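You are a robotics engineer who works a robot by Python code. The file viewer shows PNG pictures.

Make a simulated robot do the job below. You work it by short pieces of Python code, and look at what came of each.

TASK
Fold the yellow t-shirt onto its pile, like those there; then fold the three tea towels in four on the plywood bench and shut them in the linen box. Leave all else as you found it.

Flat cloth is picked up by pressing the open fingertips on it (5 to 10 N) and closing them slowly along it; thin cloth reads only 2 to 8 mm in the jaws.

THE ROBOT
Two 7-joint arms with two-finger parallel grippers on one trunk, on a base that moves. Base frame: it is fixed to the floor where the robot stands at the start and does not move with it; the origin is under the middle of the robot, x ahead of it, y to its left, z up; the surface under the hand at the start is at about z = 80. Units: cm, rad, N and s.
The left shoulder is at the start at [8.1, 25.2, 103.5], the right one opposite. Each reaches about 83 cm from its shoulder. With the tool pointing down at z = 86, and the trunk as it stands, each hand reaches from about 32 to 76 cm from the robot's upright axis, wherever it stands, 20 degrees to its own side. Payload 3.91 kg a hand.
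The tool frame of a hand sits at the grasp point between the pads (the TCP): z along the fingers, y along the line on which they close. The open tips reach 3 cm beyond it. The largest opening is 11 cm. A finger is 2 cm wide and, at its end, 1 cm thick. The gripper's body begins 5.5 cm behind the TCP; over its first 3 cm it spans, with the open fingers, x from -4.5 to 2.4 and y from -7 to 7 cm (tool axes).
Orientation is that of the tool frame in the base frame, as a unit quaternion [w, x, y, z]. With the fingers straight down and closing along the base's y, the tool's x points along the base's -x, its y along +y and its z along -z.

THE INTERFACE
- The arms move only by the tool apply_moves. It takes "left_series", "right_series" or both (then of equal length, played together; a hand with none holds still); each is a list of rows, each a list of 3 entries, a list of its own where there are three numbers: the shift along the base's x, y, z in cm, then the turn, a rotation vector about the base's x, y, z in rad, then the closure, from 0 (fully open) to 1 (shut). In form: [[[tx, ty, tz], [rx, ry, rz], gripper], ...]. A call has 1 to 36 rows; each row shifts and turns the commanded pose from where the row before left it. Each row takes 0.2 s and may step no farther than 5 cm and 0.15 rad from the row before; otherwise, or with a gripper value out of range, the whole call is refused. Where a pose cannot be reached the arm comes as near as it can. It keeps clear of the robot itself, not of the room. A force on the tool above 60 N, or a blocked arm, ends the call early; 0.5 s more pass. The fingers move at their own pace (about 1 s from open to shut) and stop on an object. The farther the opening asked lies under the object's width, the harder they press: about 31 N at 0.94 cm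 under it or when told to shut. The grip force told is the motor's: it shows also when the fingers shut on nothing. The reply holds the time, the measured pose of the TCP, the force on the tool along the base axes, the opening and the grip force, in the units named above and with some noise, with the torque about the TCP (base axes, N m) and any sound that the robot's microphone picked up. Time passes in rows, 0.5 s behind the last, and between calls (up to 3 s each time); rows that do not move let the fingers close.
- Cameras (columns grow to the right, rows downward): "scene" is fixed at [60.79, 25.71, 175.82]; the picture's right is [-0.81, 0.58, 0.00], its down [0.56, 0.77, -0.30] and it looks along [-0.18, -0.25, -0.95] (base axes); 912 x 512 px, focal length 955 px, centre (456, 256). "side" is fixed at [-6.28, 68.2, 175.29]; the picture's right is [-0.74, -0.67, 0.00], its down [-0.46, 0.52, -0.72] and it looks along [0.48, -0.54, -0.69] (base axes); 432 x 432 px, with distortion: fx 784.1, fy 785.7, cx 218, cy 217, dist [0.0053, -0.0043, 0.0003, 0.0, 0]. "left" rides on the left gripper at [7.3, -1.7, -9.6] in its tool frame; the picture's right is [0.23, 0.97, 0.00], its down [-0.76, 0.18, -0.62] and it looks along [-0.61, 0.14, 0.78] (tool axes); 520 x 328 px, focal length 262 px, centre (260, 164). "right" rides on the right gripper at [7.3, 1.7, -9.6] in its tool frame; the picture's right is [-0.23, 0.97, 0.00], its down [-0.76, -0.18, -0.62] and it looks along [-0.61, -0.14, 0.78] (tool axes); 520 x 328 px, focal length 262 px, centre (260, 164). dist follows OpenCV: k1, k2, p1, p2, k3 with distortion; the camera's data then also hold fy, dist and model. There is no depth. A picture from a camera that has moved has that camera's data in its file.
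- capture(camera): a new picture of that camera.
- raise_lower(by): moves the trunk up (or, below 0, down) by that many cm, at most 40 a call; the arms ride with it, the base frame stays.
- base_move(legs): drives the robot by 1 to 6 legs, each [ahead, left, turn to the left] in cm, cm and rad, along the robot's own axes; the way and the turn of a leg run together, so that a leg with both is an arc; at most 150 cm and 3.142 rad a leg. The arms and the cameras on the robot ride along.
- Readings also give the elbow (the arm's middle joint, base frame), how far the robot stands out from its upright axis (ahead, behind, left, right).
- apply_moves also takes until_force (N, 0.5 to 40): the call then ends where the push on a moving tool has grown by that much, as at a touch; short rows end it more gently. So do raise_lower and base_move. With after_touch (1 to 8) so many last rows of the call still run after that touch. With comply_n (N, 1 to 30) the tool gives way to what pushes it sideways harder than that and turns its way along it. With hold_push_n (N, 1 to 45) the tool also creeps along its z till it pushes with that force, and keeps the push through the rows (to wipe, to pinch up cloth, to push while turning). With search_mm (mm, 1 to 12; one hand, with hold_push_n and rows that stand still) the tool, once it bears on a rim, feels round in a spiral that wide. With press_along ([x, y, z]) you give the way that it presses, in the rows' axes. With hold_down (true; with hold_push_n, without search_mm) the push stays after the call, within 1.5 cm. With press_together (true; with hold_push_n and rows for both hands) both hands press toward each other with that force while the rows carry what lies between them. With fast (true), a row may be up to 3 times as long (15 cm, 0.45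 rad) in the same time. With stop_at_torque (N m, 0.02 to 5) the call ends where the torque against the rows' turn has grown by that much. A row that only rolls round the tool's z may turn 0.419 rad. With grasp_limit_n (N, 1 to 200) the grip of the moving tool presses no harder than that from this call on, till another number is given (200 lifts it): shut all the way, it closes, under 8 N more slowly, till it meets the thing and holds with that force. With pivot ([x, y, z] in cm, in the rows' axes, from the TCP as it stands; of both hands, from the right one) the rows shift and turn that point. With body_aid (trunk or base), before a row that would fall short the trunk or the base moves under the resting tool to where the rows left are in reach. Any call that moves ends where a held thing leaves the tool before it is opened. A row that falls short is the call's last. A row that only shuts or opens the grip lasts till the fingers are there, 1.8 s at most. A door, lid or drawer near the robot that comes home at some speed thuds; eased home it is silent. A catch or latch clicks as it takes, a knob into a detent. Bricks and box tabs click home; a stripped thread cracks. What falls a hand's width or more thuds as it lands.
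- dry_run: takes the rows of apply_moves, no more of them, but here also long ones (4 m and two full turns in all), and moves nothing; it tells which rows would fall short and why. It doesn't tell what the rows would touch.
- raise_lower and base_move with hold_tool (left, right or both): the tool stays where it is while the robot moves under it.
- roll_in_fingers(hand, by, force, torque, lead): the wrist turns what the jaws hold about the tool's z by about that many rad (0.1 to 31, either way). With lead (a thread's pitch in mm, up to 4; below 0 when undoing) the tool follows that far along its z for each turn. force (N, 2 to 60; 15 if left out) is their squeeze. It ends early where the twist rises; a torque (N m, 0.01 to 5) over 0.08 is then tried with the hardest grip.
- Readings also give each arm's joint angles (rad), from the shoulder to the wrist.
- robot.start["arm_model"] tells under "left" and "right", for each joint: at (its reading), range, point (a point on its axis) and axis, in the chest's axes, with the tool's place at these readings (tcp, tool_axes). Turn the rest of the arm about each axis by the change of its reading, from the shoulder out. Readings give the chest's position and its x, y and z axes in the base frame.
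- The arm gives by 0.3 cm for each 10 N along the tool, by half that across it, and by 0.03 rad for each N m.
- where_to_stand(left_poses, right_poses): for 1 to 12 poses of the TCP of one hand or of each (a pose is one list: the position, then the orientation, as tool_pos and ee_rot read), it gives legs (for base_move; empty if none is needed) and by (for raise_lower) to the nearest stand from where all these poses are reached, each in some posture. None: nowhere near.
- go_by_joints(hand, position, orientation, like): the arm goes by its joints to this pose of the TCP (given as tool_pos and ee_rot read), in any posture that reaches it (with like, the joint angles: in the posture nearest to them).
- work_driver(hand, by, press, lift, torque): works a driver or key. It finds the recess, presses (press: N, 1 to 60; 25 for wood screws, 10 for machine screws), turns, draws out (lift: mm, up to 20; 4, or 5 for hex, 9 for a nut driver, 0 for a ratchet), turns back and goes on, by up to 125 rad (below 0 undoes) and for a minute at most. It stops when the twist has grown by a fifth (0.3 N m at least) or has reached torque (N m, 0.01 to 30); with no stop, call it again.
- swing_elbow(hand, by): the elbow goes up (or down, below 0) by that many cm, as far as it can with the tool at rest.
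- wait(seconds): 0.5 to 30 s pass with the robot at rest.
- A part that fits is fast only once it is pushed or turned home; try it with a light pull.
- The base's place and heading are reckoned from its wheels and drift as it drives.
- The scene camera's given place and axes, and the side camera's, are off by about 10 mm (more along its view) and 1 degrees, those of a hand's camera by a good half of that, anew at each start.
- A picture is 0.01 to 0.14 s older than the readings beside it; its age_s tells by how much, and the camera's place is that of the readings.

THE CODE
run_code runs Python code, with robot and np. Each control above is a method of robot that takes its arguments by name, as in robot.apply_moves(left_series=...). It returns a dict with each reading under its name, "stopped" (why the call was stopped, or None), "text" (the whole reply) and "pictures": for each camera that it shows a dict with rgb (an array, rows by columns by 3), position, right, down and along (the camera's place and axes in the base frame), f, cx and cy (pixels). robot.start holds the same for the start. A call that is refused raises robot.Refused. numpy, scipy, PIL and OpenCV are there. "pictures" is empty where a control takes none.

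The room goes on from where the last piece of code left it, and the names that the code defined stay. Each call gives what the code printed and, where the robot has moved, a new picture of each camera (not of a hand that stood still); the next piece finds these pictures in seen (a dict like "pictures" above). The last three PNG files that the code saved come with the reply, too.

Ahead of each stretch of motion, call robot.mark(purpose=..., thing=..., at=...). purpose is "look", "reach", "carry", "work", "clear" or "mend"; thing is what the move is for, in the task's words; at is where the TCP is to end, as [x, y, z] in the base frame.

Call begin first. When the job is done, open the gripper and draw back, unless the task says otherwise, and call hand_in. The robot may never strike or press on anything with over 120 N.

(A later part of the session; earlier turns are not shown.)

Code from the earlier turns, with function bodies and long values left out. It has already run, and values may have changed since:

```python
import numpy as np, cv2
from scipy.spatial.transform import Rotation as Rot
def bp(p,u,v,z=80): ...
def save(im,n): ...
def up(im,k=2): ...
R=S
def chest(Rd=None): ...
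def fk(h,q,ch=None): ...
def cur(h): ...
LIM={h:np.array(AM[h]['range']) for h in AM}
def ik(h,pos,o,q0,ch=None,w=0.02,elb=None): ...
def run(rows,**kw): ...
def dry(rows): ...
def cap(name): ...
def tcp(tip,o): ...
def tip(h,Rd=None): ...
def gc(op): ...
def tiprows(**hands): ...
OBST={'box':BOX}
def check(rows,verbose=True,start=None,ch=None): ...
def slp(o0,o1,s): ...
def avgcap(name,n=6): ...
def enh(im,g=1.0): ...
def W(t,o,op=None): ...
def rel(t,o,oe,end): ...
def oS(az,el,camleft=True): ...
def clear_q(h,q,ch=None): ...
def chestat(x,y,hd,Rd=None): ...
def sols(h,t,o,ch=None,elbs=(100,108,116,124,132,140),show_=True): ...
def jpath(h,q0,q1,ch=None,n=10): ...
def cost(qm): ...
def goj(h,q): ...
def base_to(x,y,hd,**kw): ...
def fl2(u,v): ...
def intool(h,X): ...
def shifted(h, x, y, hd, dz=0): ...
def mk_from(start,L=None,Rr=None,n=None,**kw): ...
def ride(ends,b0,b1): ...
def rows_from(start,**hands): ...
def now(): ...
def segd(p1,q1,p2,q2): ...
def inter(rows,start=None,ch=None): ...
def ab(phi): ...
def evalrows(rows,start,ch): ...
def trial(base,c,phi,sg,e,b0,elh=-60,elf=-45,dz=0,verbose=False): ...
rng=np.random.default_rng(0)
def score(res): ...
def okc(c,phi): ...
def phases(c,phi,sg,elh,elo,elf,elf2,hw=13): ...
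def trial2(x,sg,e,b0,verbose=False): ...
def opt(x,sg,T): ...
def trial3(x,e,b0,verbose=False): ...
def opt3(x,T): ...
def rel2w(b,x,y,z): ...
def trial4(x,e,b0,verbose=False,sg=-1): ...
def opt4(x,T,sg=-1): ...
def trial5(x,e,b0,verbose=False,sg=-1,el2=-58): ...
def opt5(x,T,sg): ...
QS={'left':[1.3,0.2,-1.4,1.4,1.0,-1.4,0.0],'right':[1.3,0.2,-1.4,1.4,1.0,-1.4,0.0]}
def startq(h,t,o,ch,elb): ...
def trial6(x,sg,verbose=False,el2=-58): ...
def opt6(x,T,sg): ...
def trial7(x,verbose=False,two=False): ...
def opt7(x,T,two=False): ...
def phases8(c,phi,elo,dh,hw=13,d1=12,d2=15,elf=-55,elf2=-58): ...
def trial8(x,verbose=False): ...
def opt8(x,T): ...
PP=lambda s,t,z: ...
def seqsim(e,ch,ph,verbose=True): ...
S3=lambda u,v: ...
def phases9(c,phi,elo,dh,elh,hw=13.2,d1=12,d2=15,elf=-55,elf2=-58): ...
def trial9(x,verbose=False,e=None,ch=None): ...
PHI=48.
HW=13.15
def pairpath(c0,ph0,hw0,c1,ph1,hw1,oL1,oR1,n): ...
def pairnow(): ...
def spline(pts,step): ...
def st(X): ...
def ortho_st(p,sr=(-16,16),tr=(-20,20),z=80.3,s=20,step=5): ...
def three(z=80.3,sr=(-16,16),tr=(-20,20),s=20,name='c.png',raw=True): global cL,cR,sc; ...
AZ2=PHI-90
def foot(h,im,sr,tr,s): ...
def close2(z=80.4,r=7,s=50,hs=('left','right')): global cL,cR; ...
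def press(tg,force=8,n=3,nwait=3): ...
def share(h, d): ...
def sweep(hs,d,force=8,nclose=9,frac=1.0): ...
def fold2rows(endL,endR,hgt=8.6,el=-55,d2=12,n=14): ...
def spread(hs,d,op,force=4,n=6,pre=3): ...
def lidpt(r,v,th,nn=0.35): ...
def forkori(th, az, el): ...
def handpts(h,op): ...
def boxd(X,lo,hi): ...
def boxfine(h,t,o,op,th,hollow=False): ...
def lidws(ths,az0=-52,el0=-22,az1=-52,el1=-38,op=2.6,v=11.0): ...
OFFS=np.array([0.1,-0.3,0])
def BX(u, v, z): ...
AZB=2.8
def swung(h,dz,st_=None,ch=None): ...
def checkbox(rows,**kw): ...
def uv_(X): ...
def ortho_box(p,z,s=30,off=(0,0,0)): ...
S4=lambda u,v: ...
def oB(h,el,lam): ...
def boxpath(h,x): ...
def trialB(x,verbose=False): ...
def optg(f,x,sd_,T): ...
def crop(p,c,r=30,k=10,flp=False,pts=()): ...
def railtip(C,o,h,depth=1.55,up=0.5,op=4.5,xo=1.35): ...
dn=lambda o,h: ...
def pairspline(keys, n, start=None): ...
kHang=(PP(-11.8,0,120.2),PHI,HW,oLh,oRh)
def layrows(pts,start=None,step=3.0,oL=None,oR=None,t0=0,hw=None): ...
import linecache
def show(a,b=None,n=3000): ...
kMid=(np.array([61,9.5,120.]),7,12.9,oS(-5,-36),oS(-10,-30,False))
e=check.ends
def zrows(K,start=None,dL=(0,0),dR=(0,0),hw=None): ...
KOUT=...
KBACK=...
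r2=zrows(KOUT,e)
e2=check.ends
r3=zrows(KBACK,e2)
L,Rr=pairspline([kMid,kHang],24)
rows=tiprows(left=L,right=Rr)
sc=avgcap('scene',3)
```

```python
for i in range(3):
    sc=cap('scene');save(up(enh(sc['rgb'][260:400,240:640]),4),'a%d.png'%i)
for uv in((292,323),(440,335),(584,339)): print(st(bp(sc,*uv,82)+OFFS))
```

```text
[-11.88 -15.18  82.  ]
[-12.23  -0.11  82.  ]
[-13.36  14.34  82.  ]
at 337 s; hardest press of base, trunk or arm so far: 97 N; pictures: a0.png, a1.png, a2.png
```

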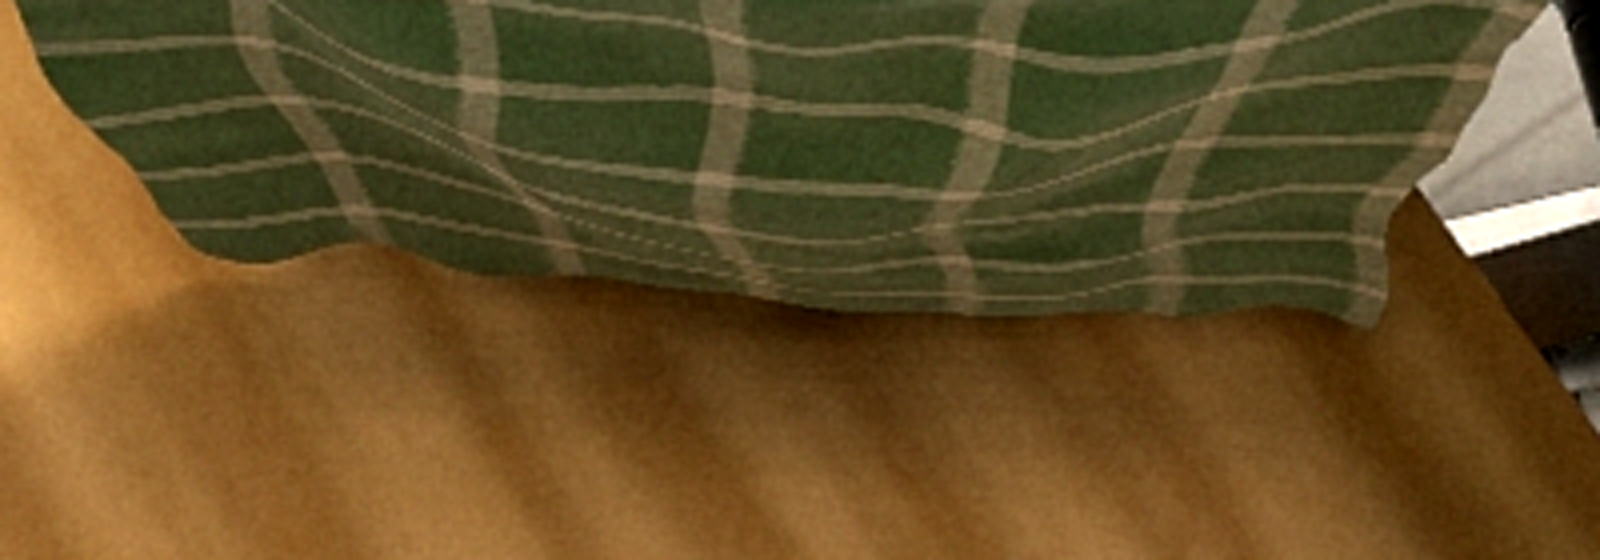

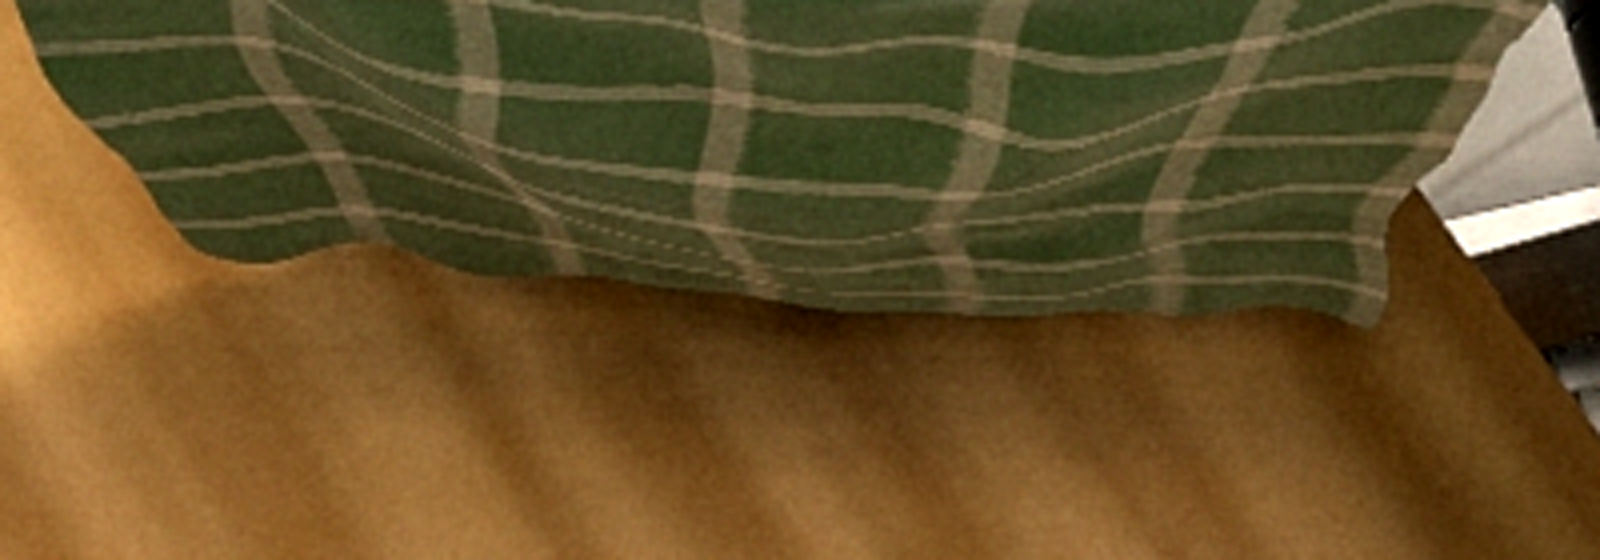

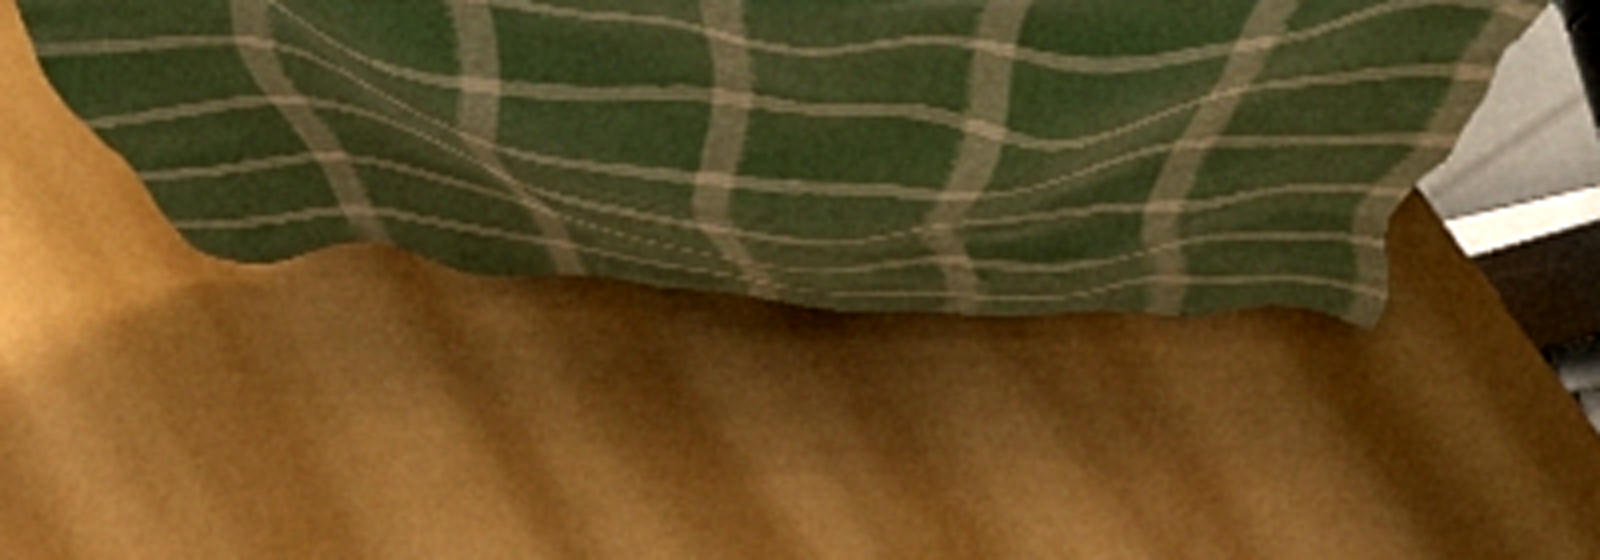

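```python
rows=zrows(KOUT);w=check(rows);inter(rows)
if w>1.5 and dry(rows):
    robot.mark(purpose='work',thing='green tea towel',at=list(map(float,PP(12.3,0,100))))
    run(rows);print(R['left_opening'],R['right_opening'],R['stopped'],R['left_joint angles'],R['right_joint angles'],st(tip('left')),st(tip('right')))
    three()
```

```text
left clear {} elbow end [ 51.83  37.84 136.63] zmin 136.6 maxerr 0.0 q [ 2.23  0.13 -2.52  2.28  1.21 -1.52  1.46]
right clear {} elbow end [ 35.87 -11.58 116.85] zmin 116.9 maxerr 0.0 q [ 1.56  0.06 -1.66  1.06  1.33 -0.44 -1.45]
arm-arm: fore-fore 23.5 fore-hand 23.5 hand-hand 23.5
15 rows: every row is in reach
0.19 0.19 None [2.14, 0.223, -2.445, 2.269, 1.147, -1.635, 1.414] [1.543, 0.049, -1.644, 1.037, 1.347, -0.452, -1.487] [12.37 13.2  97.75] [ 12.37 -13.09  97.68]
at 341 s; hardest press of base, trunk or arm so far: 97 N; pictures: scene, right, left, side, c.png, h.png
```

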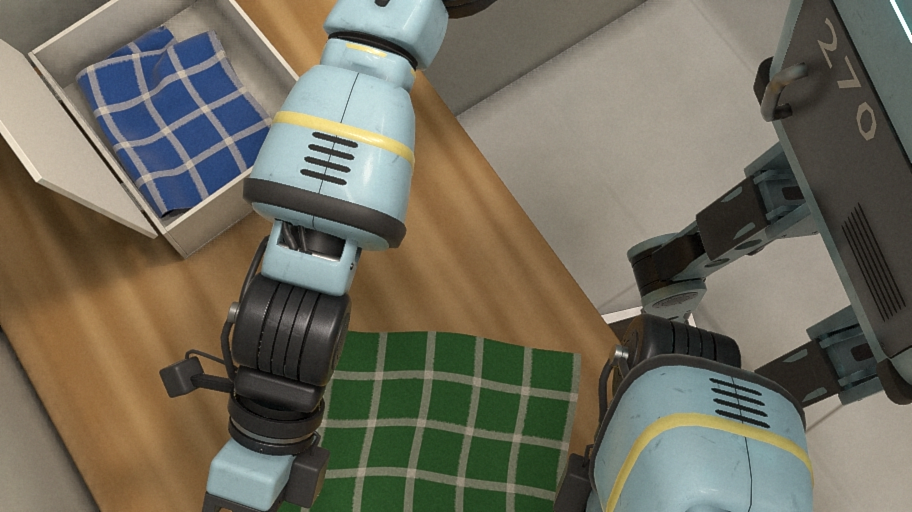

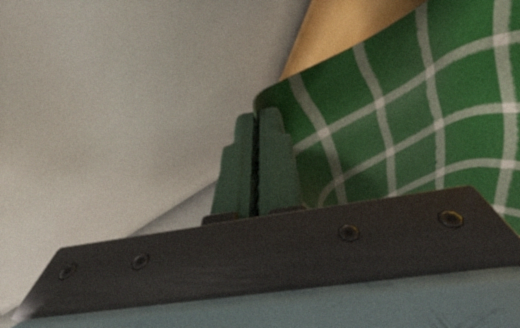

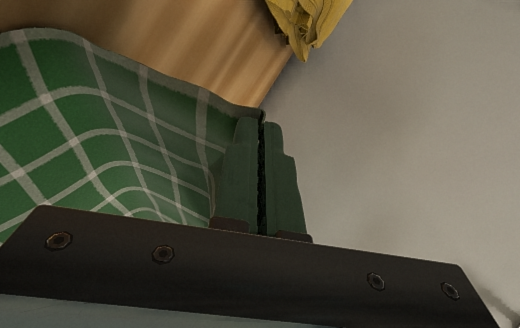

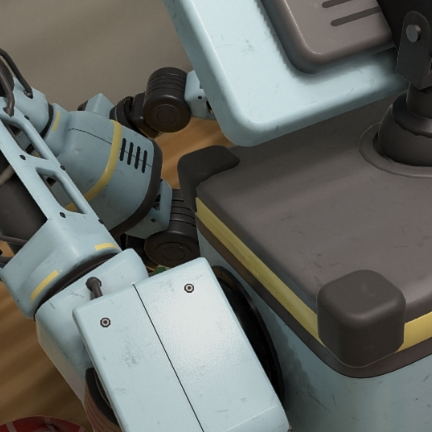

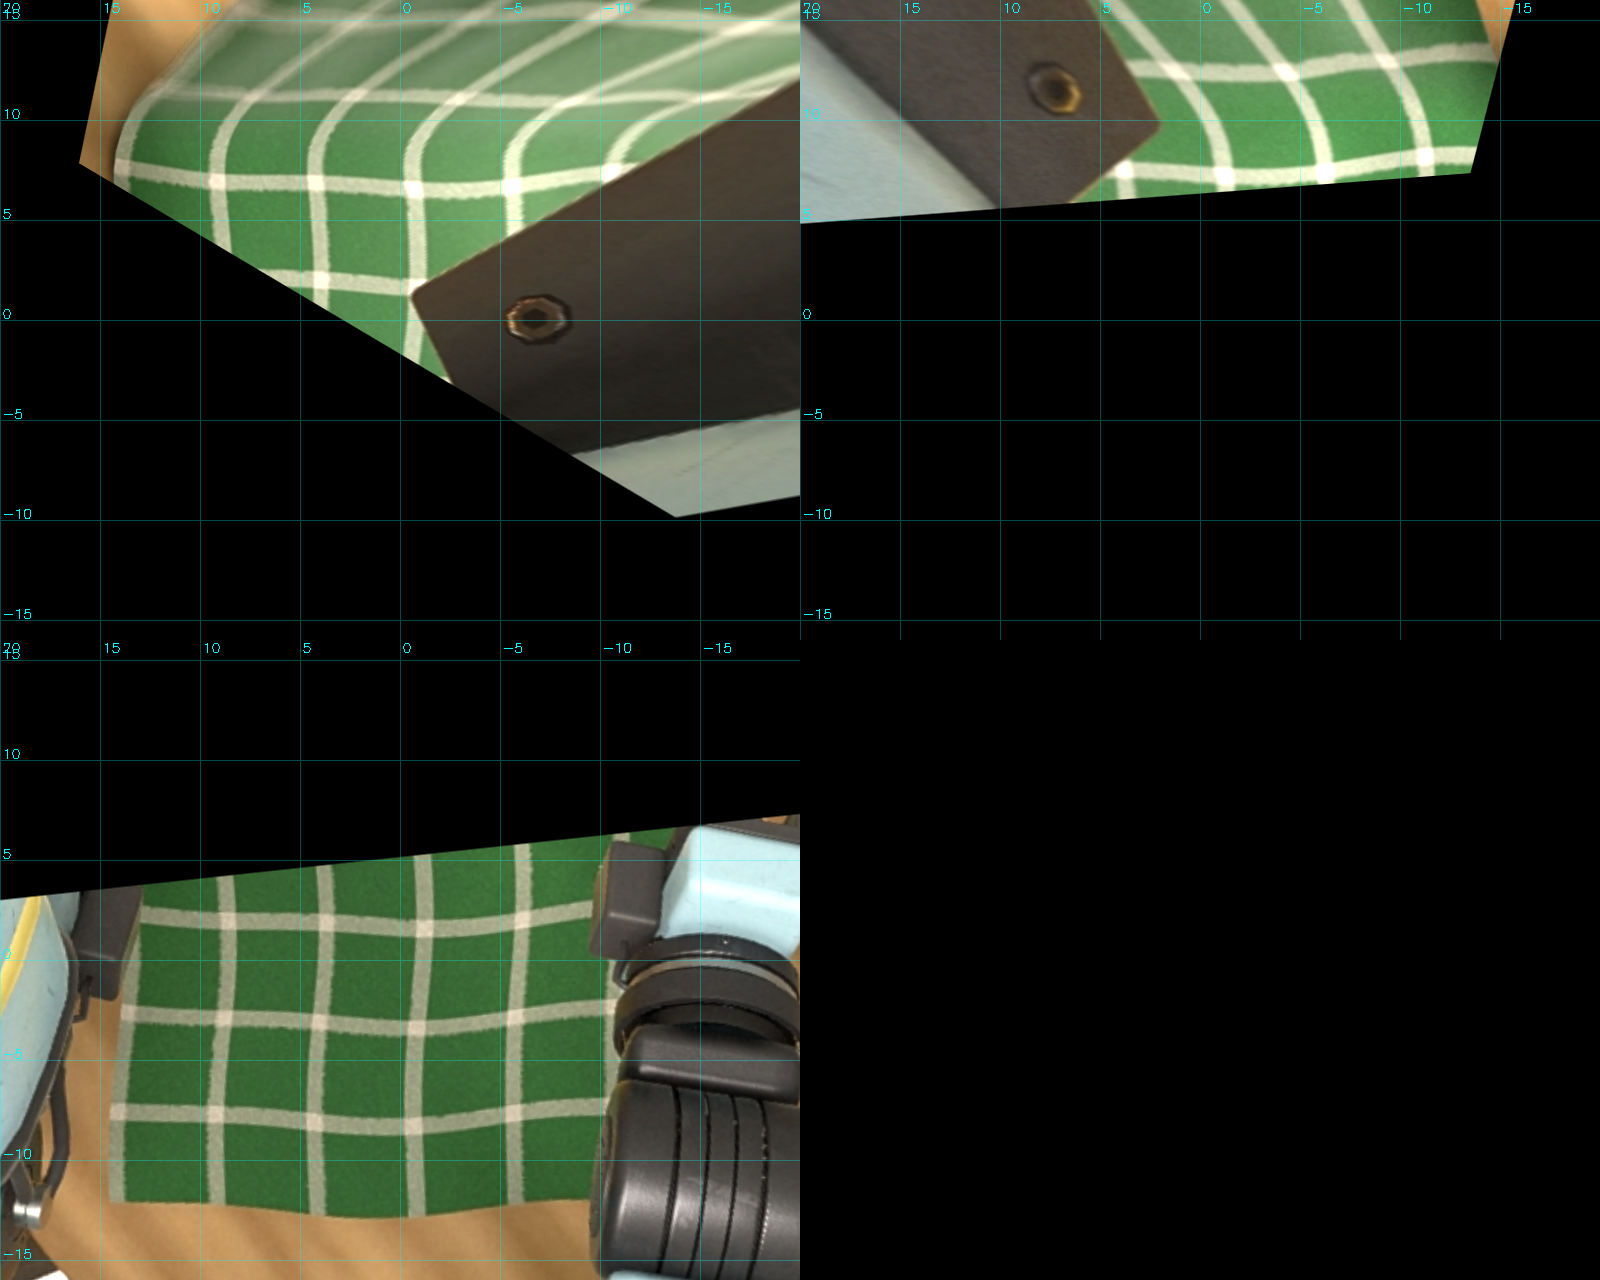

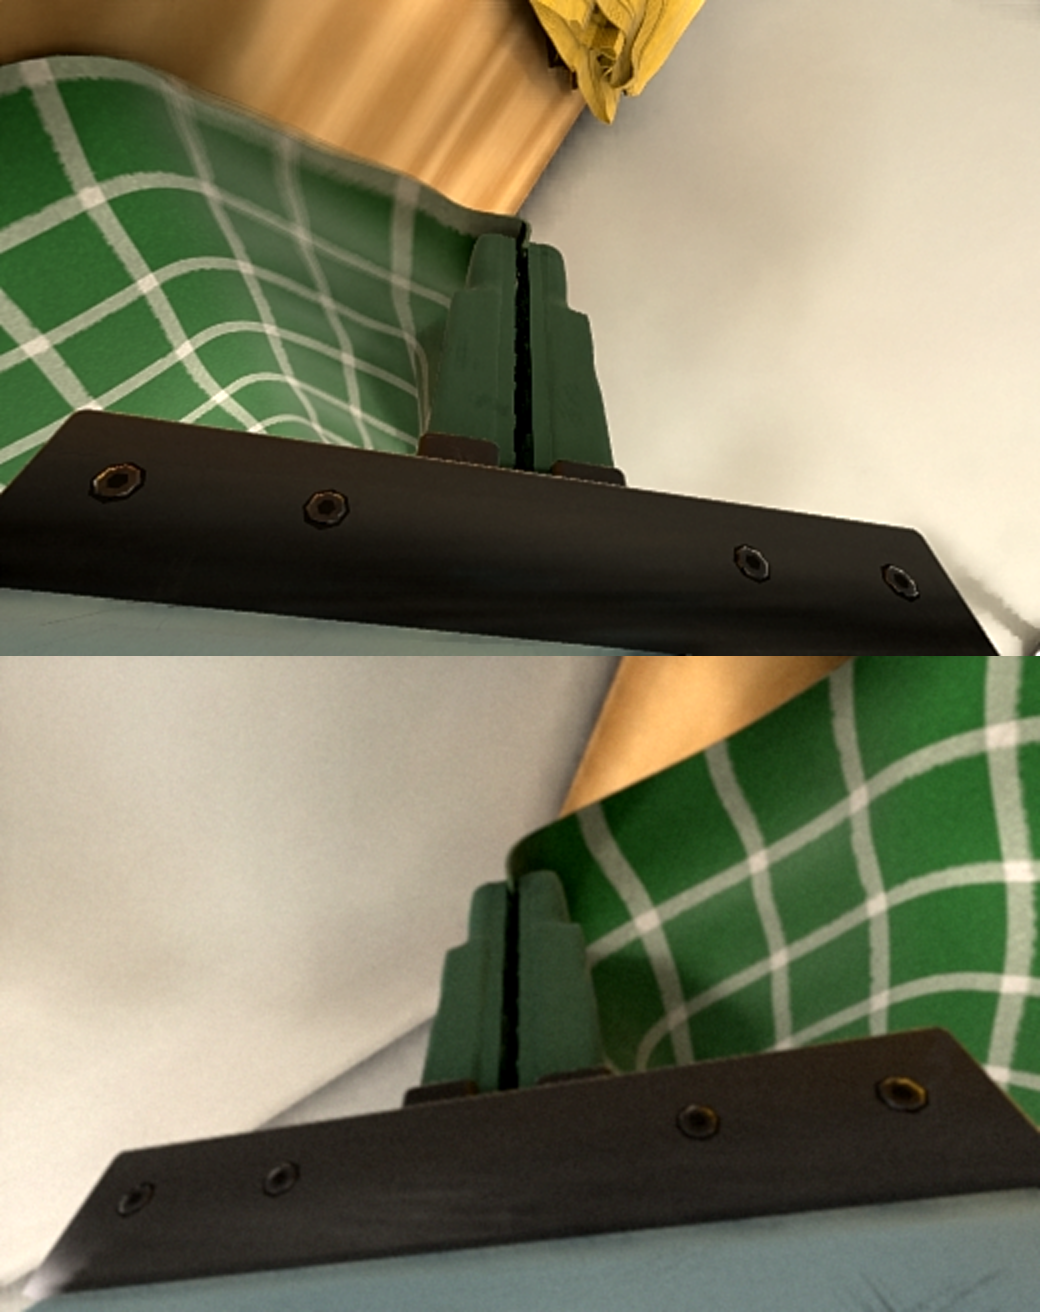

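```python
KBACK=spline([(12.3,97.7,-15,-38,-12,-36),(7.6,95.2,-14,-40,-12,-40),(2.4,91.5,-13,-43,-12,-43),(-1.6,88.5,-12,-46,-12,-46),(-6.1,85.4,-12,-49,-12,-49),(-9.5,83.2,-12,-50,-12,-50)],2.1)
rows=zrows(KBACK,dL=(0,-0.3),dR=(0.7,-0.7));w=check(rows);inter(rows)
if w>1.5 and dry(rows):
    robot.mark(purpose='work',thing='green tea towel',at=list(map(float,PP(-11,0,84.5))))
    run(rows);print(R['left_opening'],R['right_opening'],R['stopped'],R['left_joint angles'],R['right_joint angles'],st(tip('left')),st(tip('right')))
    three()
```

```text
left clear {'bench': (5.2, 'body')} elbow end [ 47.39  25.5  119.13] zmin 119.1 maxerr 0.0 q [ 1.66 -0.26 -2.28  1.75  1.28 -1.62  1.54]
right clear {'bench': (5.2, 'body'), 'box': (2.7, 'cam')} elbow end [ 26.97 -23.69 113.59] zmin 113.6 maxerr 0.0 q [ 1.42  0.5  -1.81  1.42  1.26 -0.44 -1.49]
arm-arm: fore-fore 25.8 fore-hand 25.8 hand-hand 26.3
13 rows: every row is in reach
0.19 0.19 None [1.611, -0.225, -2.244, 1.747, 1.229, -1.679, 1.525] [1.431, 0.501, -1.826, 1.417, 1.258, -0.428, -1.484] [-9.61 12.84 83.14] [ -8.9  -13.85  83.14]
at 344 s; hardest press of base, trunk or arm so far: 97 N; pictures: scene, right, left, side, c.png, h.png
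```

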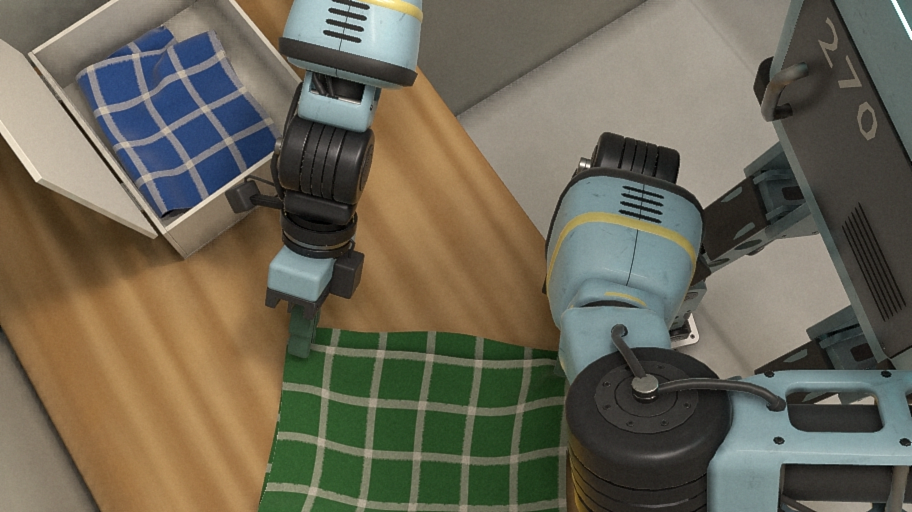

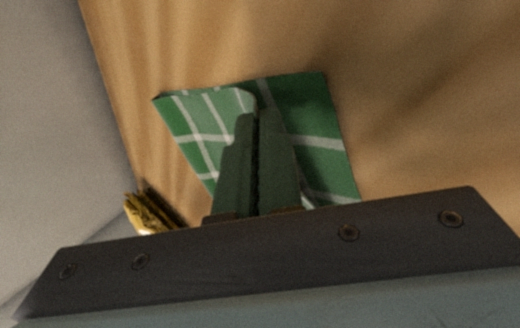

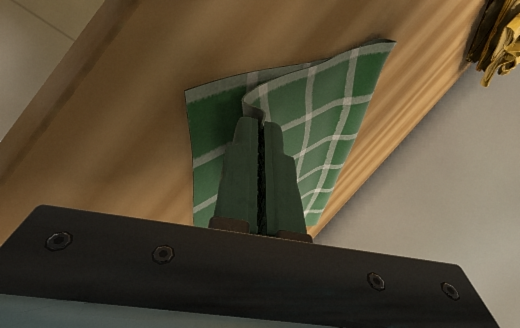

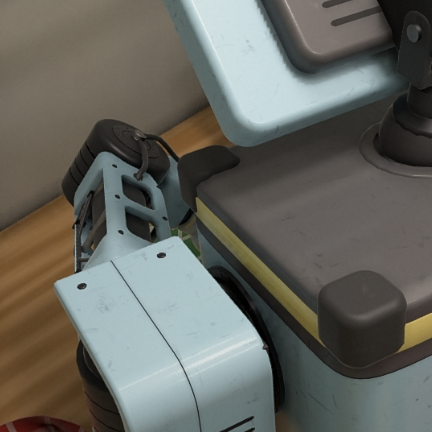

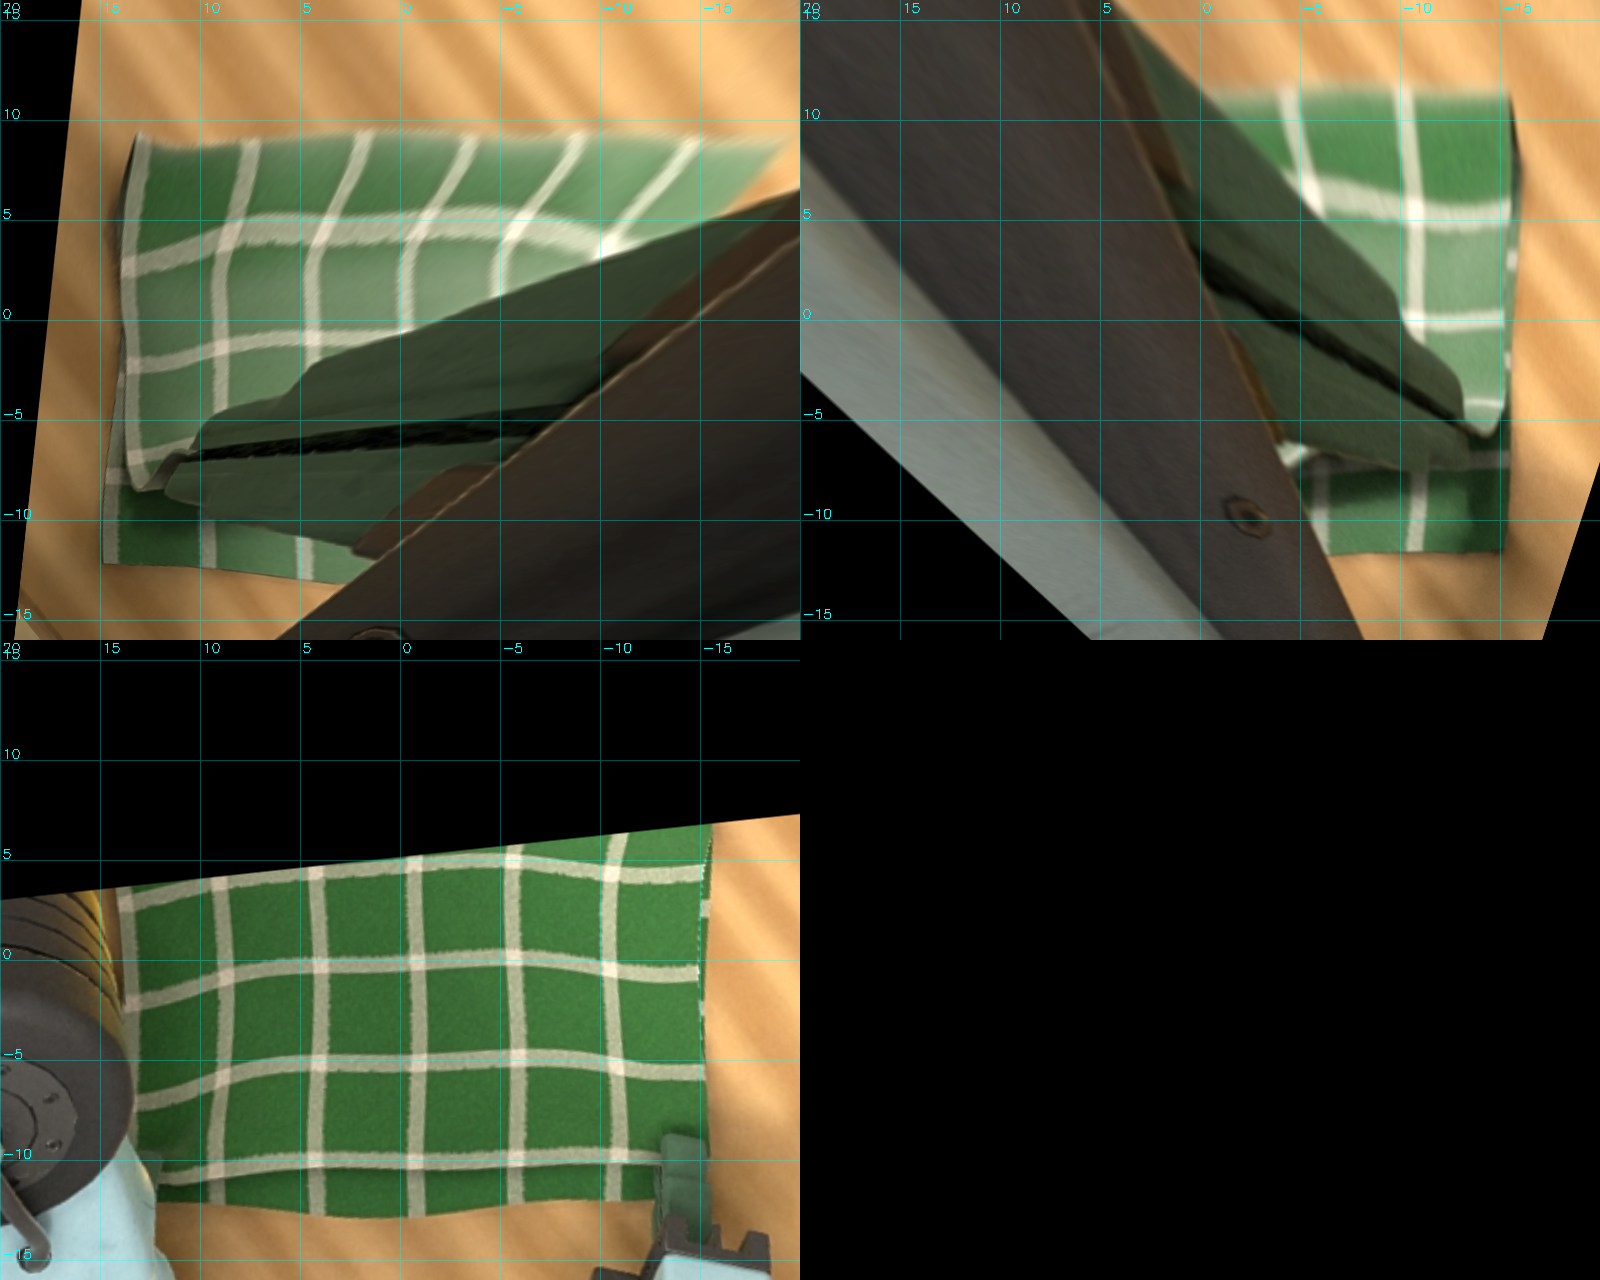

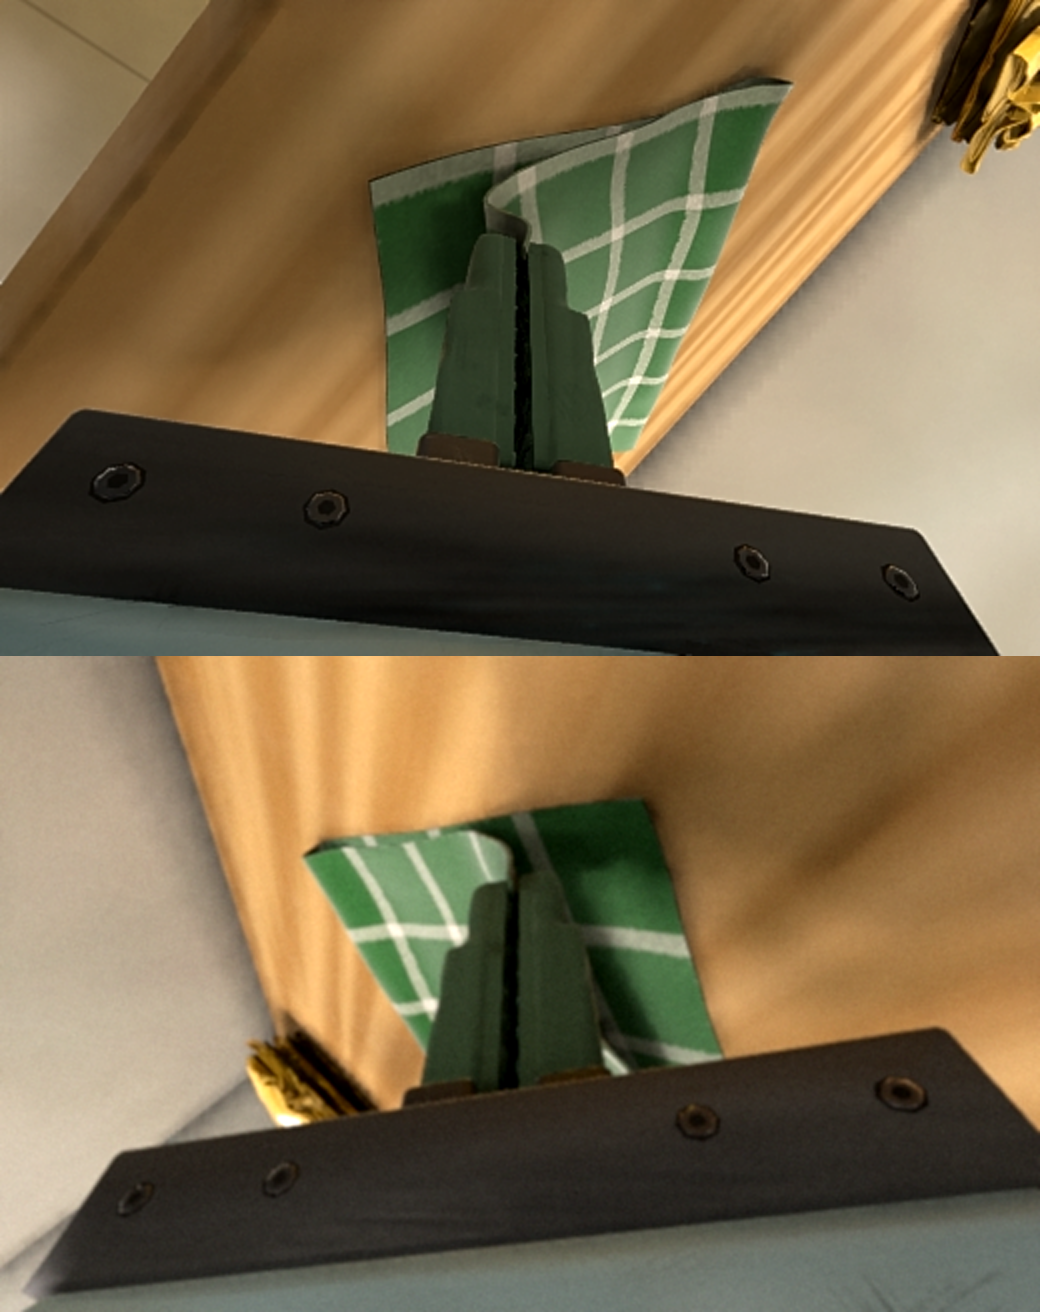

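```python
print(LIM,QS)
import time
def oC(az,el,lam,camleft):
    # lam>0: the hand's back leans to the left of az
    return Rot.from_rotvec(ab(az)[0]*np.radians(-lam))*oS(az,el,camleft)
print(oC(AZB,-90,10,True).as_matrix().round(2),oB('left',-90,10).as_matrix().round(2))
def allik(h,t,o,ch,n=30):
    out=[]
    for i in range(n):
        q0=rng.uniform(LIM[h][:,0]+.1,LIM[h][:,1]-.1);q0[:4]=np.array(QS[h][:4])+rng.normal(size=4)*0.5
        q,ep,er,pts=ik(h,tcp(t,o),o,q0,ch,w=0.005)
        if ep<0.1 and er<0.01: out.append((q,pts[3]))
    return out
for base in((16,21.3,-.345),(16,20,-.6)):
    ch=chestat(*base);s=allik('right',PP(-9.5,0.5,81),oS(AZ2,-94,True),ch,40)
    print(base,len(s))
    for q,E in sorted(s,key=lambda v:v[1][2])[::max(1,len(s)//6)]: print('  ',np.round(q,2),np.round(E))
```

```text
{'left': array([[-1.15,  2.97],
       [-0.4 ,  2.57],
       [-2.57,  2.57],
       [ 0.03,  2.51],
       [-2.86,  2.86],
       [-2.01,  2.01],
       [-3.  ,  3.  ]]), 'right': array([[-1.15,  2.97],
       [-0.4 ,  2.57],
       [-2.57,  2.57],
       [ 0.03,  2.51],
       [-2.86,  2.86],
       [-2.01,  2.01],
       [-3.  ,  3.  ]])} {'left': [1.3, 0.2, -1.4, 1.4, 1.0, -1.4, 0.0], 'right': [1.3, 0.2, -1.4, 1.4, 1.0, -1.4, 0.0]}
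[[-0.05  1.    0.01]
 [ 0.98  0.05 -0.17]
 [-0.17  0.   -0.98]] [[-0.05  1.    0.01]
 [ 0.98  0.05 -0.17]
 [-0.17 -0.   -0.98]]
(16, 21.3, -0.345) 32
   [ 0.51 -0.15 -0.59  1.6   0.12 -1.99  2.62] [23. -1. 94.]
   [ 0.65  0.01 -0.8   1.6   0.42 -1.93  2.85] [26. -7. 96.]
   [ 1.    0.22 -1.27  1.6  -2.25  1.66  0.06] [ 31. -15. 102.]
   [ 1.24  0.25 -1.57  1.6   1.12 -1.44 -2.94] [ 34. -18. 108.]
   [ 1.4   0.23 -1.78  1.6  -1.88  1.28  0.26] [ 37. -18. 112.]
   [ 1.55  0.19 -1.97  1.6   1.4  -1.12 -2.84] [ 39. -17. 116.]
   [ 1.78  0.04 -2.29  1.6   1.66 -0.83 -2.82] [ 41. -13. 123.]
(16, 20, -0.6) 29
   [ 0.56 -0.38 -0.68  1.34  0.02 -1.9   2.48] [22.  3. 97.]
   [ 0.68 -0.26 -0.86  1.34  0.28 -1.88  2.66] [23. -2. 97.]
   [ 0.94 -0.11 -1.22  1.34  0.73 -1.72  2.95] [ 26.  -9. 101.]
   [ 1.03 -0.08 -1.34  1.34 -2.28  1.65 -0.12] [ 27. -11. 103.]
   [ 1.28 -0.06 -1.65  1.34 -1.97  1.42  0.02] [ 30. -14. 109.]
   [ 1.46 -0.1  -1.89  1.34 -1.74  1.22  0.08] [ 33. -14. 114.]
   [ 1.52 -0.12 -1.97  1.34 -1.67  1.16  0.09] [ 33. -14. 115.]
   [ 1.81 -0.32 -2.37  1.34 -1.19  0.8   0.02] [ 36.  -9. 124.]
at 344 s; hardest press of base, trunk or arm so far: 97 N; pictures: none, as the robot has not moved
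```

```python
VL,VR=-9.0,4.6
def boxpath2(h,x,mode):
    elo,lamL,lamR=x;v=VL if h=='left' else VR;lam=lamL if h=='left' else lamR
    if mode=='back': K=((17,104,elo),(16.5,97,elo),(12,91.5,elo),(8,87.8,(elo-73)/2),(4.5,84.2,-73))
    else: K=((12,104,elo),(3,103,elo),(2.5,97,elo),(7,91.5,elo),(11,87.5,(elo-72)/2),(14.5,84.2,-72))
    return [W(BX(u,v,z),oB(h,el,lam)) for u,z,el in K]
def trialC(x,mode,verbose=False):
    base=x[:3];eL,eR=x[3:5];ch=chestat(*base);e={};er=0
    for h,el in(('left',eL),('right',eR)):
        w=boxpath2(h,x[5:8],mode)[0];q,k=startq(h,w[0]+3*w[1].as_matrix()[:,2],w[1],ch,el);er+=k;e[h]=(w[0],w[1],q)
    if verbose: print(er,[np.round(v[2],2) for v in e.values()],[fk(h,v[2],ch)[2][3] for h,v in e.items()])
    r=mk_from(e,L=boxpath2('left',x[5:8],mode),Rr=boxpath2('right',x[5:8],mode),step=5,rstep=.3)
    OB=OBST.pop('box');OL=OBST.pop('lid')
    try: m,e=evalrows(r,e,ch)
    finally: OBST['box']=OB;OBST['lid']=OL
    if verbose: print(m,[np.round(v[2],2) for v in e.values()],[fk(h,v[2],ch)[2][3] for h,v in e.items()])
    return min(0,m['clr'][0]-2.5)*0.8+min(0,m['ff']-14.5)*0.5+min(0,m['lim']-0.15)*8-m['err']-er+4*min(0,min(v[2][3] for v in e.values())-0.7)
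def search(f,x,lo,hi,sd,T):
    x=np.array(x,float);s=f(x);t=time.time();n=0
    while time.time()-t<T and s<-0.05:
        y=np.clip(x+np.array(sd)*rng.normal(size=len(x))*(rng.random(len(x))<0.4),lo,hi);s2=f(y);n+=1
        if s2>s: x,s=y,s2
    print('search',n,round(s,2),np.round(x,2));return x
lo_=[8,5,-0.9,95,95,-85,-4,-4];hi_=[17.5,24,-0.2,140,140,-50,12,12];sd_=[1.5,1.5,.06,5,5,5,2,2]
xb=search(lambda x:trialC(x,'back'),[17,14,-.65,112,112,-70,8,5],lo_,hi_,sd_,45);trialC(xb,'back',True)
xf=search(lambda x:trialC(x,'front'),[17,14,-.65,112,112,-62,8,5],lo_,hi_,sd_,45);trialC(xf,'front',True)
```

```text
search 614 -0.71 [ 17.5   15.28  -0.7  112.69 116.   -85.    12.    12.  ]
5.159346225370867e-06 [array([ 1.35, -0.08, -1.02,  1.46,  0.85, -1.89,  0.4 ]), array([ 1.44,  0.46, -1.04,  1.5 ,  1.  , -1.85, -1.49])] [array([ 55.31,   9.8 , 112.69]), array([ 17.92, -33.77, 116.  ])]
{'err': np.float64(0.0), 'clr': (2.3, 'rcam/Rwall'), 'ff': np.float64(13.4), 'lim': 0.16} [array([ 1.17,  0.03, -1.23,  1.12,  0.58, -1.42,  0.22]), array([ 1.26,  0.12, -1.14,  0.81,  0.79, -1.15, -1.69])] [array([ 55.55,  14.09, 106.75]), array([ 25.04, -25.23, 109.6 ])]
search 570 -0.78 [ 16.4   17.57  -0.62 114.76 114.92 -68.91  12.    11.27]
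4.0847925369233035e-06 [array([ 1.41, -0.23, -1.09,  1.21,  0.59, -1.84,  0.25]), array([ 1.37,  0.58, -0.97,  1.52,  0.98, -1.56, -1.53])] [array([ 51.47,  11.58, 114.76]), array([ 16.76, -33.12, 114.92])]
{'err': np.float64(0.0), 'clr': (1.9, 'rcam/Rwall'), 'ff': np.float64(13.9), 'lim': 0.15} [array([ 1.12, -0.25, -1.25,  0.99,  0.44, -1.46,  0.27]), array([ 1.1 ,  0.57, -1.09,  1.38,  0.81, -1.23, -1.54])] [array([ 47.29,  13.44, 106.38]), array([ 14.01, -30.65, 107.34])]
at 344 s; hardest press of base, trunk or arm so far: 97 N; pictures: none, as the robot has not moved
```

```python
oL1=oS(PHI-12,-48);oR1=oS(PHI-12,-48,False)
L=[(PP(-10.8,13.05,82.7),oL1,1),(PP(-11.7,13.2,82.3),oL1,1),(PP(-11.8,13.2,82.6),oL1,gc(1.6)),(PP(-12.2,13.2,83.5),oL1,gc(3.3)),(PP(-12.9,13.1,85),oL1,gc(3.3))]
Rr=[(PP(-10.2,-13.85,82.7),oR1,1),(PP(-11.2,-13.9,82.3),oR1,1),(PP(-11.4,-13.9,82.6),oR1,gc(1.6)),(PP(-11.8,-13.9,83.5),oR1,gc(3.3)),(PP(-12.4,-13.8,85),oR1,gc(3.3))]
rel1=tiprows(left=L,right=Rr);check(rel1);eRel=dict(check.ends)
SL,SR=5.2,-8.4
def chain(x,verbose=False,e0=None,b0=None):
    base=np.array(x[:3]);lamL,lamR,elo=x[3:6];b0=np.array(R['robot x, y, heading']) if b0 is None else b0
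    back=lambda w:ride({'h':(w[0],w[1],0)},base,b0)['h'][:2]
    tl=back(W(PP(SL,-14.3,85),oS(AZ2,-92.5)));tr_=back(W(PP(SR,-14.3,85),oS(AZ2,-92.5,False)))
    e=e0 or eRel;res=[]
    mid=lambda h,t:((e[h][0]+t[0])/2*[1,1,0]+[0,0,93],slp(e[h][1],t[1],.5))
    r=mk_from(e,L=[mid('left',tl),tl],Rr=[mid('right',tr_),tr_],step=6,rstep=.25);m,e=evalrows(r,e,chest());res.append(m)
    if verbose: print('transit',m,[np.round(v[2],2) for v in e.values()],np.round(tl[0]),np.round(tr_[0]))
    e=ride(e,b0,base);ch=chestat(*base)
    if len(x)>6: e={h:swung(h,d,e[h],ch) if abs(d)>1.5 else e[h] for h,d in zip(('left','right'),x[6:8])}
    ph=[('pinch',[W(PP(SL,-14.3,80),oS(AZ2,-92.5))],[W(PP(SR,-14.3,80),oS(AZ2,-92.5,False))]),
        ('fold2',[W(PP(SL,-1,89),oS(AZ2+5,-75)),W(PP(SL,11,83),oS(AZ2+10,-52))],[W(PP(SR,-1,89),oS(AZ2+5,-75,False)),W(PP(SR,11,83),oS(AZ2+10,-52,False))]),
        ('spine',[W(PP(SL,8,89),oS(AZ2+5,-70)),W(PP(6.5,0.5,80.3),oS(AZ2,-94))],[W(PP(SR,8,89),oS(AZ2+5,-70,False)),W(PP(-7.1,0.5,80.3),oS(AZ2,-94,False))]),
        ('lift',[W(PP(6.5,0,97),oS(AZ2+5,-85)),W(BX(20,VL-10,104),oC(AZB-15,elo,lamL/2,True))],[W(PP(-7.1,0,97),oS(AZ2+5,-85,False)),W(BX(23.5,VR-10.5,104),oC(AZB-15,elo,lamR/2,False))]),
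        ('box',boxpath2('left',(elo,lamL,lamR),'front'),boxpath2('right',(elo,lamL,lamR),'front'))]
    q4=9
    for nm,L,Rr in ph:
        r=mk_from(e,L=L,Rr=Rr,step=6,rstep=.3)
        if nm=='box': OB=OBST.pop('box');OL=OBST.pop('lid')
        try: m,e=evalrows(r,e,ch)
        finally:
            if nm=='box': OBST['box']=OB;OBST['lid']=OL
        res.append(m);q4=min(q4,*[v[2][3] for v in e.values()])
        if verbose: print(nm,m,[np.round(v[2],2) for v in e.values()],[np.round(fk(h,v[2],ch)[2][3]) for h,v in e.items()])
    return sum(min(0,m['clr'][0]-2)*0.8+min(0,m['ff']-13.4)*0.5+min(0,m['lim']-0.12)*8-m['err'] for m in res)+4*min(0,q4-0.7)
print(chain([16.4,17.6,-.62,12,11,-68],True))
```

```text
left clear {'bench': (3.9, 'body')} elbow end [ 45.79  24.01 117.91] zmin 116.4 maxerr 0.0 q [ 1.61 -0.32 -2.2   1.7   1.29 -1.76  1.54]
right clear {'bench': (3.9, 'body'), 'box': (0.5, 'cam')} elbow end [ 24.14 -26.73 114.95] zmin 113.4 maxerr 0.0 q [ 1.45  0.63 -1.82  1.55  1.23 -0.41 -1.48]
transit {'err': np.float64(0.0), 'clr': (6.1, 'rcam/box'), 'ff': np.float64(13.1), 'lim': 0.1} [array([ 1.8 ,  0.59, -2.19,  1.45,  1.72, -1.01, -0.89]), array([ 1.44, -0.31, -1.65,  0.67,  1.4 , -1.36, -0.44])] [67. 30. 88.] [61. 18. 88.]
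pinch {'err': np.float64(4.6), 'clr': (6.8, 'lelb/rail'), 'ff': np.float64(14.9), 'lim': 0.03} [array([ 1.69,  0.54, -2.2 ,  1.34,  1.7 , -0.94, -0.92]), array([ 1.23, -0.37, -1.47,  0.48,  1.19, -1.39, -0.57])] [array([ 65.,  32., 121.]), array([ 33.,  -7., 110.])]
fold2 {'err': np.float64(2.7), 'clr': (4.9, 'lelb/rail'), 'ff': np.float64(13.6), 'lim': 0.05} [array([ 1.3 ,  1.08, -2.4 ,  2.45, -0.3 , -1.38,  0.48]), array([ 1.19, -0.35, -2.06,  1.71,  0.45, -1.8 ,  0.6 ])] [array([ 61.,  52., 115.]), array([ 32.,  -7., 107.])]
spine {'err': np.float64(4.9), 'clr': (7.1, 'lelb/rail'), 'ff': np.float64(13.6), 'lim': 0.06} [array([ 1.8 ,  0.82, -2.36,  1.92,  1.35, -0.88, -0.53]), array([ 1.16, -0.21, -1.55,  1.19,  1.04, -1.49, -0.04])] [array([ 66.,  42., 123.]), array([ 31., -11., 107.])]
lift {'err': np.float64(0.0), 'clr': (-1.0, 'relb/Rwall'), 'ff': np.float64(13.3), 'lim': 0.18} [array([ 2.13, -0.07, -1.9 ,  1.77,  1.49, -1.31,  0.69]), array([ 1.51,  0.88, -1.28,  2.16,  1.14, -1.55, -0.77])] [array([ 55.,  15., 135.]), array([  8., -37., 119.])]
box {'err': np.float64(0.0), 'clr': (-0.9, 'relb/Rwall'), 'ff': np.float64(13.2), 'lim': 0.1} [array([ 1.63, -0.31, -2.12,  0.99,  1.32, -1.04,  0.63]), array([ 1.3 ,  0.62, -1.43,  1.37,  0.98, -1.08, -1.42])] [array([ 50.,  10., 119.]), array([ 15., -33., 112.])]
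-20.173443279171153
at 344 s; hardest press of base, trunk or arm so far: 97 N; pictures: none, as the robot has not moved
```

```python
oR1=oS(PHI-17,-55,False)
oRm=slp(cur('right')[1],oR1,.55)
Rr=[(PP(-10.2,-13.85,82.7),oRm,1),(PP(-11.2,-13.9,82.3),oR1,1),(PP(-11.4,-13.9,82.6),oR1,gc(1.6)),(PP(-11.8,-13.9,83.5),oR1,gc(3.3)),(PP(-12.3,-13.8,85),oR1,gc(3.3))]
rel1=tiprows(left=L if len(L)==5 and len(L[0])==3 and L[0][2]==1 else None,right=Rr);check(rel1);eRel=dict(check.ends)
xc=search(chain,[17,20,-.48,12,11,-68,0,0],[12,12,-.8,0,0,-75,-12,-12],[17.8,26,-.25,13,13,-60,12,12],[1,1.2,.04,2,2,3,3,3],100);chain(xc,True)
```

```text
left clear {'bench': (3.9, 'body')} elbow end [ 45.79  24.01 117.91] zmin 116.4 maxerr 0.0 q [ 1.61 -0.32 -2.2   1.7   1.29 -1.76  1.54]
right clear {'bench': (5.2, 'body'), 'box': (2.0, 'cam')} elbow end [ 25.61 -25.79 115.65] zmin 114.0 maxerr 0.0 q [ 1.48  0.58 -1.82  1.56  1.14 -0.58 -1.28]
search 280 -6.79 [ 17.1   20.85  -0.61  13.    11.67 -73.74  -5.18  -3.07]
transit {'err': np.float64(0.0), 'clr': (7.2, 'rcam/box'), 'ff': np.float64(12.9), 'lim': 0.21} [array([ 1.75,  0.5 , -2.12,  1.36,  1.72, -1.06, -0.89]), array([ 1.47, -0.19, -1.69,  0.79,  1.45, -1.34, -0.43])] [67. 26. 88.] [61. 14. 88.]
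pinch {'err': np.float64(0.0), 'clr': (7.4, 'lbody/back'), 'ff': np.float64(13.6), 'lim': 0.13} [array([ 1.46,  0.52, -1.77,  1.25,  1.44, -1.19, -0.92]), array([ 1.28, -0.28, -1.42,  0.58,  1.12, -1.36, -0.57])] [array([ 65.,  36., 115.]), array([ 34.,  -7., 110.])]
fold2 {'err': np.float64(0.6), 'clr': (8.9, 'lelb/Lwall'), 'ff': np.float64(13.6), 'lim': 0.02} [array([ 1.12,  1.04, -2.13,  2.48, -0.21, -1.46,  0.34]), array([ 1.15, -0.22, -2.02,  1.81,  0.36, -1.84,  0.54])] [array([ 60.,  55., 112.]), array([ 31.,  -7., 105.])]
spine {'err': np.float64(3.1), 'clr': (9.8, 'lelb/rail'), 'ff': np.float64(13.6), 'lim': 0.03} [array([ 1.64,  0.79, -2.12,  1.87,  1.32, -1.03, -0.53]), array([ 1.14, -0.11, -1.5 ,  1.28,  1.  , -1.53, -0.06])] [array([ 66.,  45., 120.]), array([ 30., -11., 106.])]
lift {'err': np.float64(0.0), 'clr': (2.2, 'relb/Rwall'), 'ff': np.float64(13.3), 'lim': 0.14} [array([ 1.98, -0.09, -1.77,  1.6 ,  1.47, -1.39,  0.54]), array([ 1.46,  0.89, -1.18,  2.05,  1.21, -1.64, -0.9 ])] [array([ 56.,  18., 131.]), array([  9., -33., 119.])]
box {'err': np.float64(0.0), 'clr': (1.9, 'rcam/Rwall'), 'ff': np.float64(13.4), 'lim': 0.03} [array([ 1.36, -0.37, -1.66,  0.73,  0.89, -1.22,  0.39]), array([ 1.25,  0.66, -1.33,  1.33,  0.97, -1.08, -1.53])] [array([ 47.,  13., 113.]), array([ 15., -30., 111.])]
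at 344 s; hardest press of base, trunk or arm so far: 97 N; pictures: none, as the robot has not moved
```

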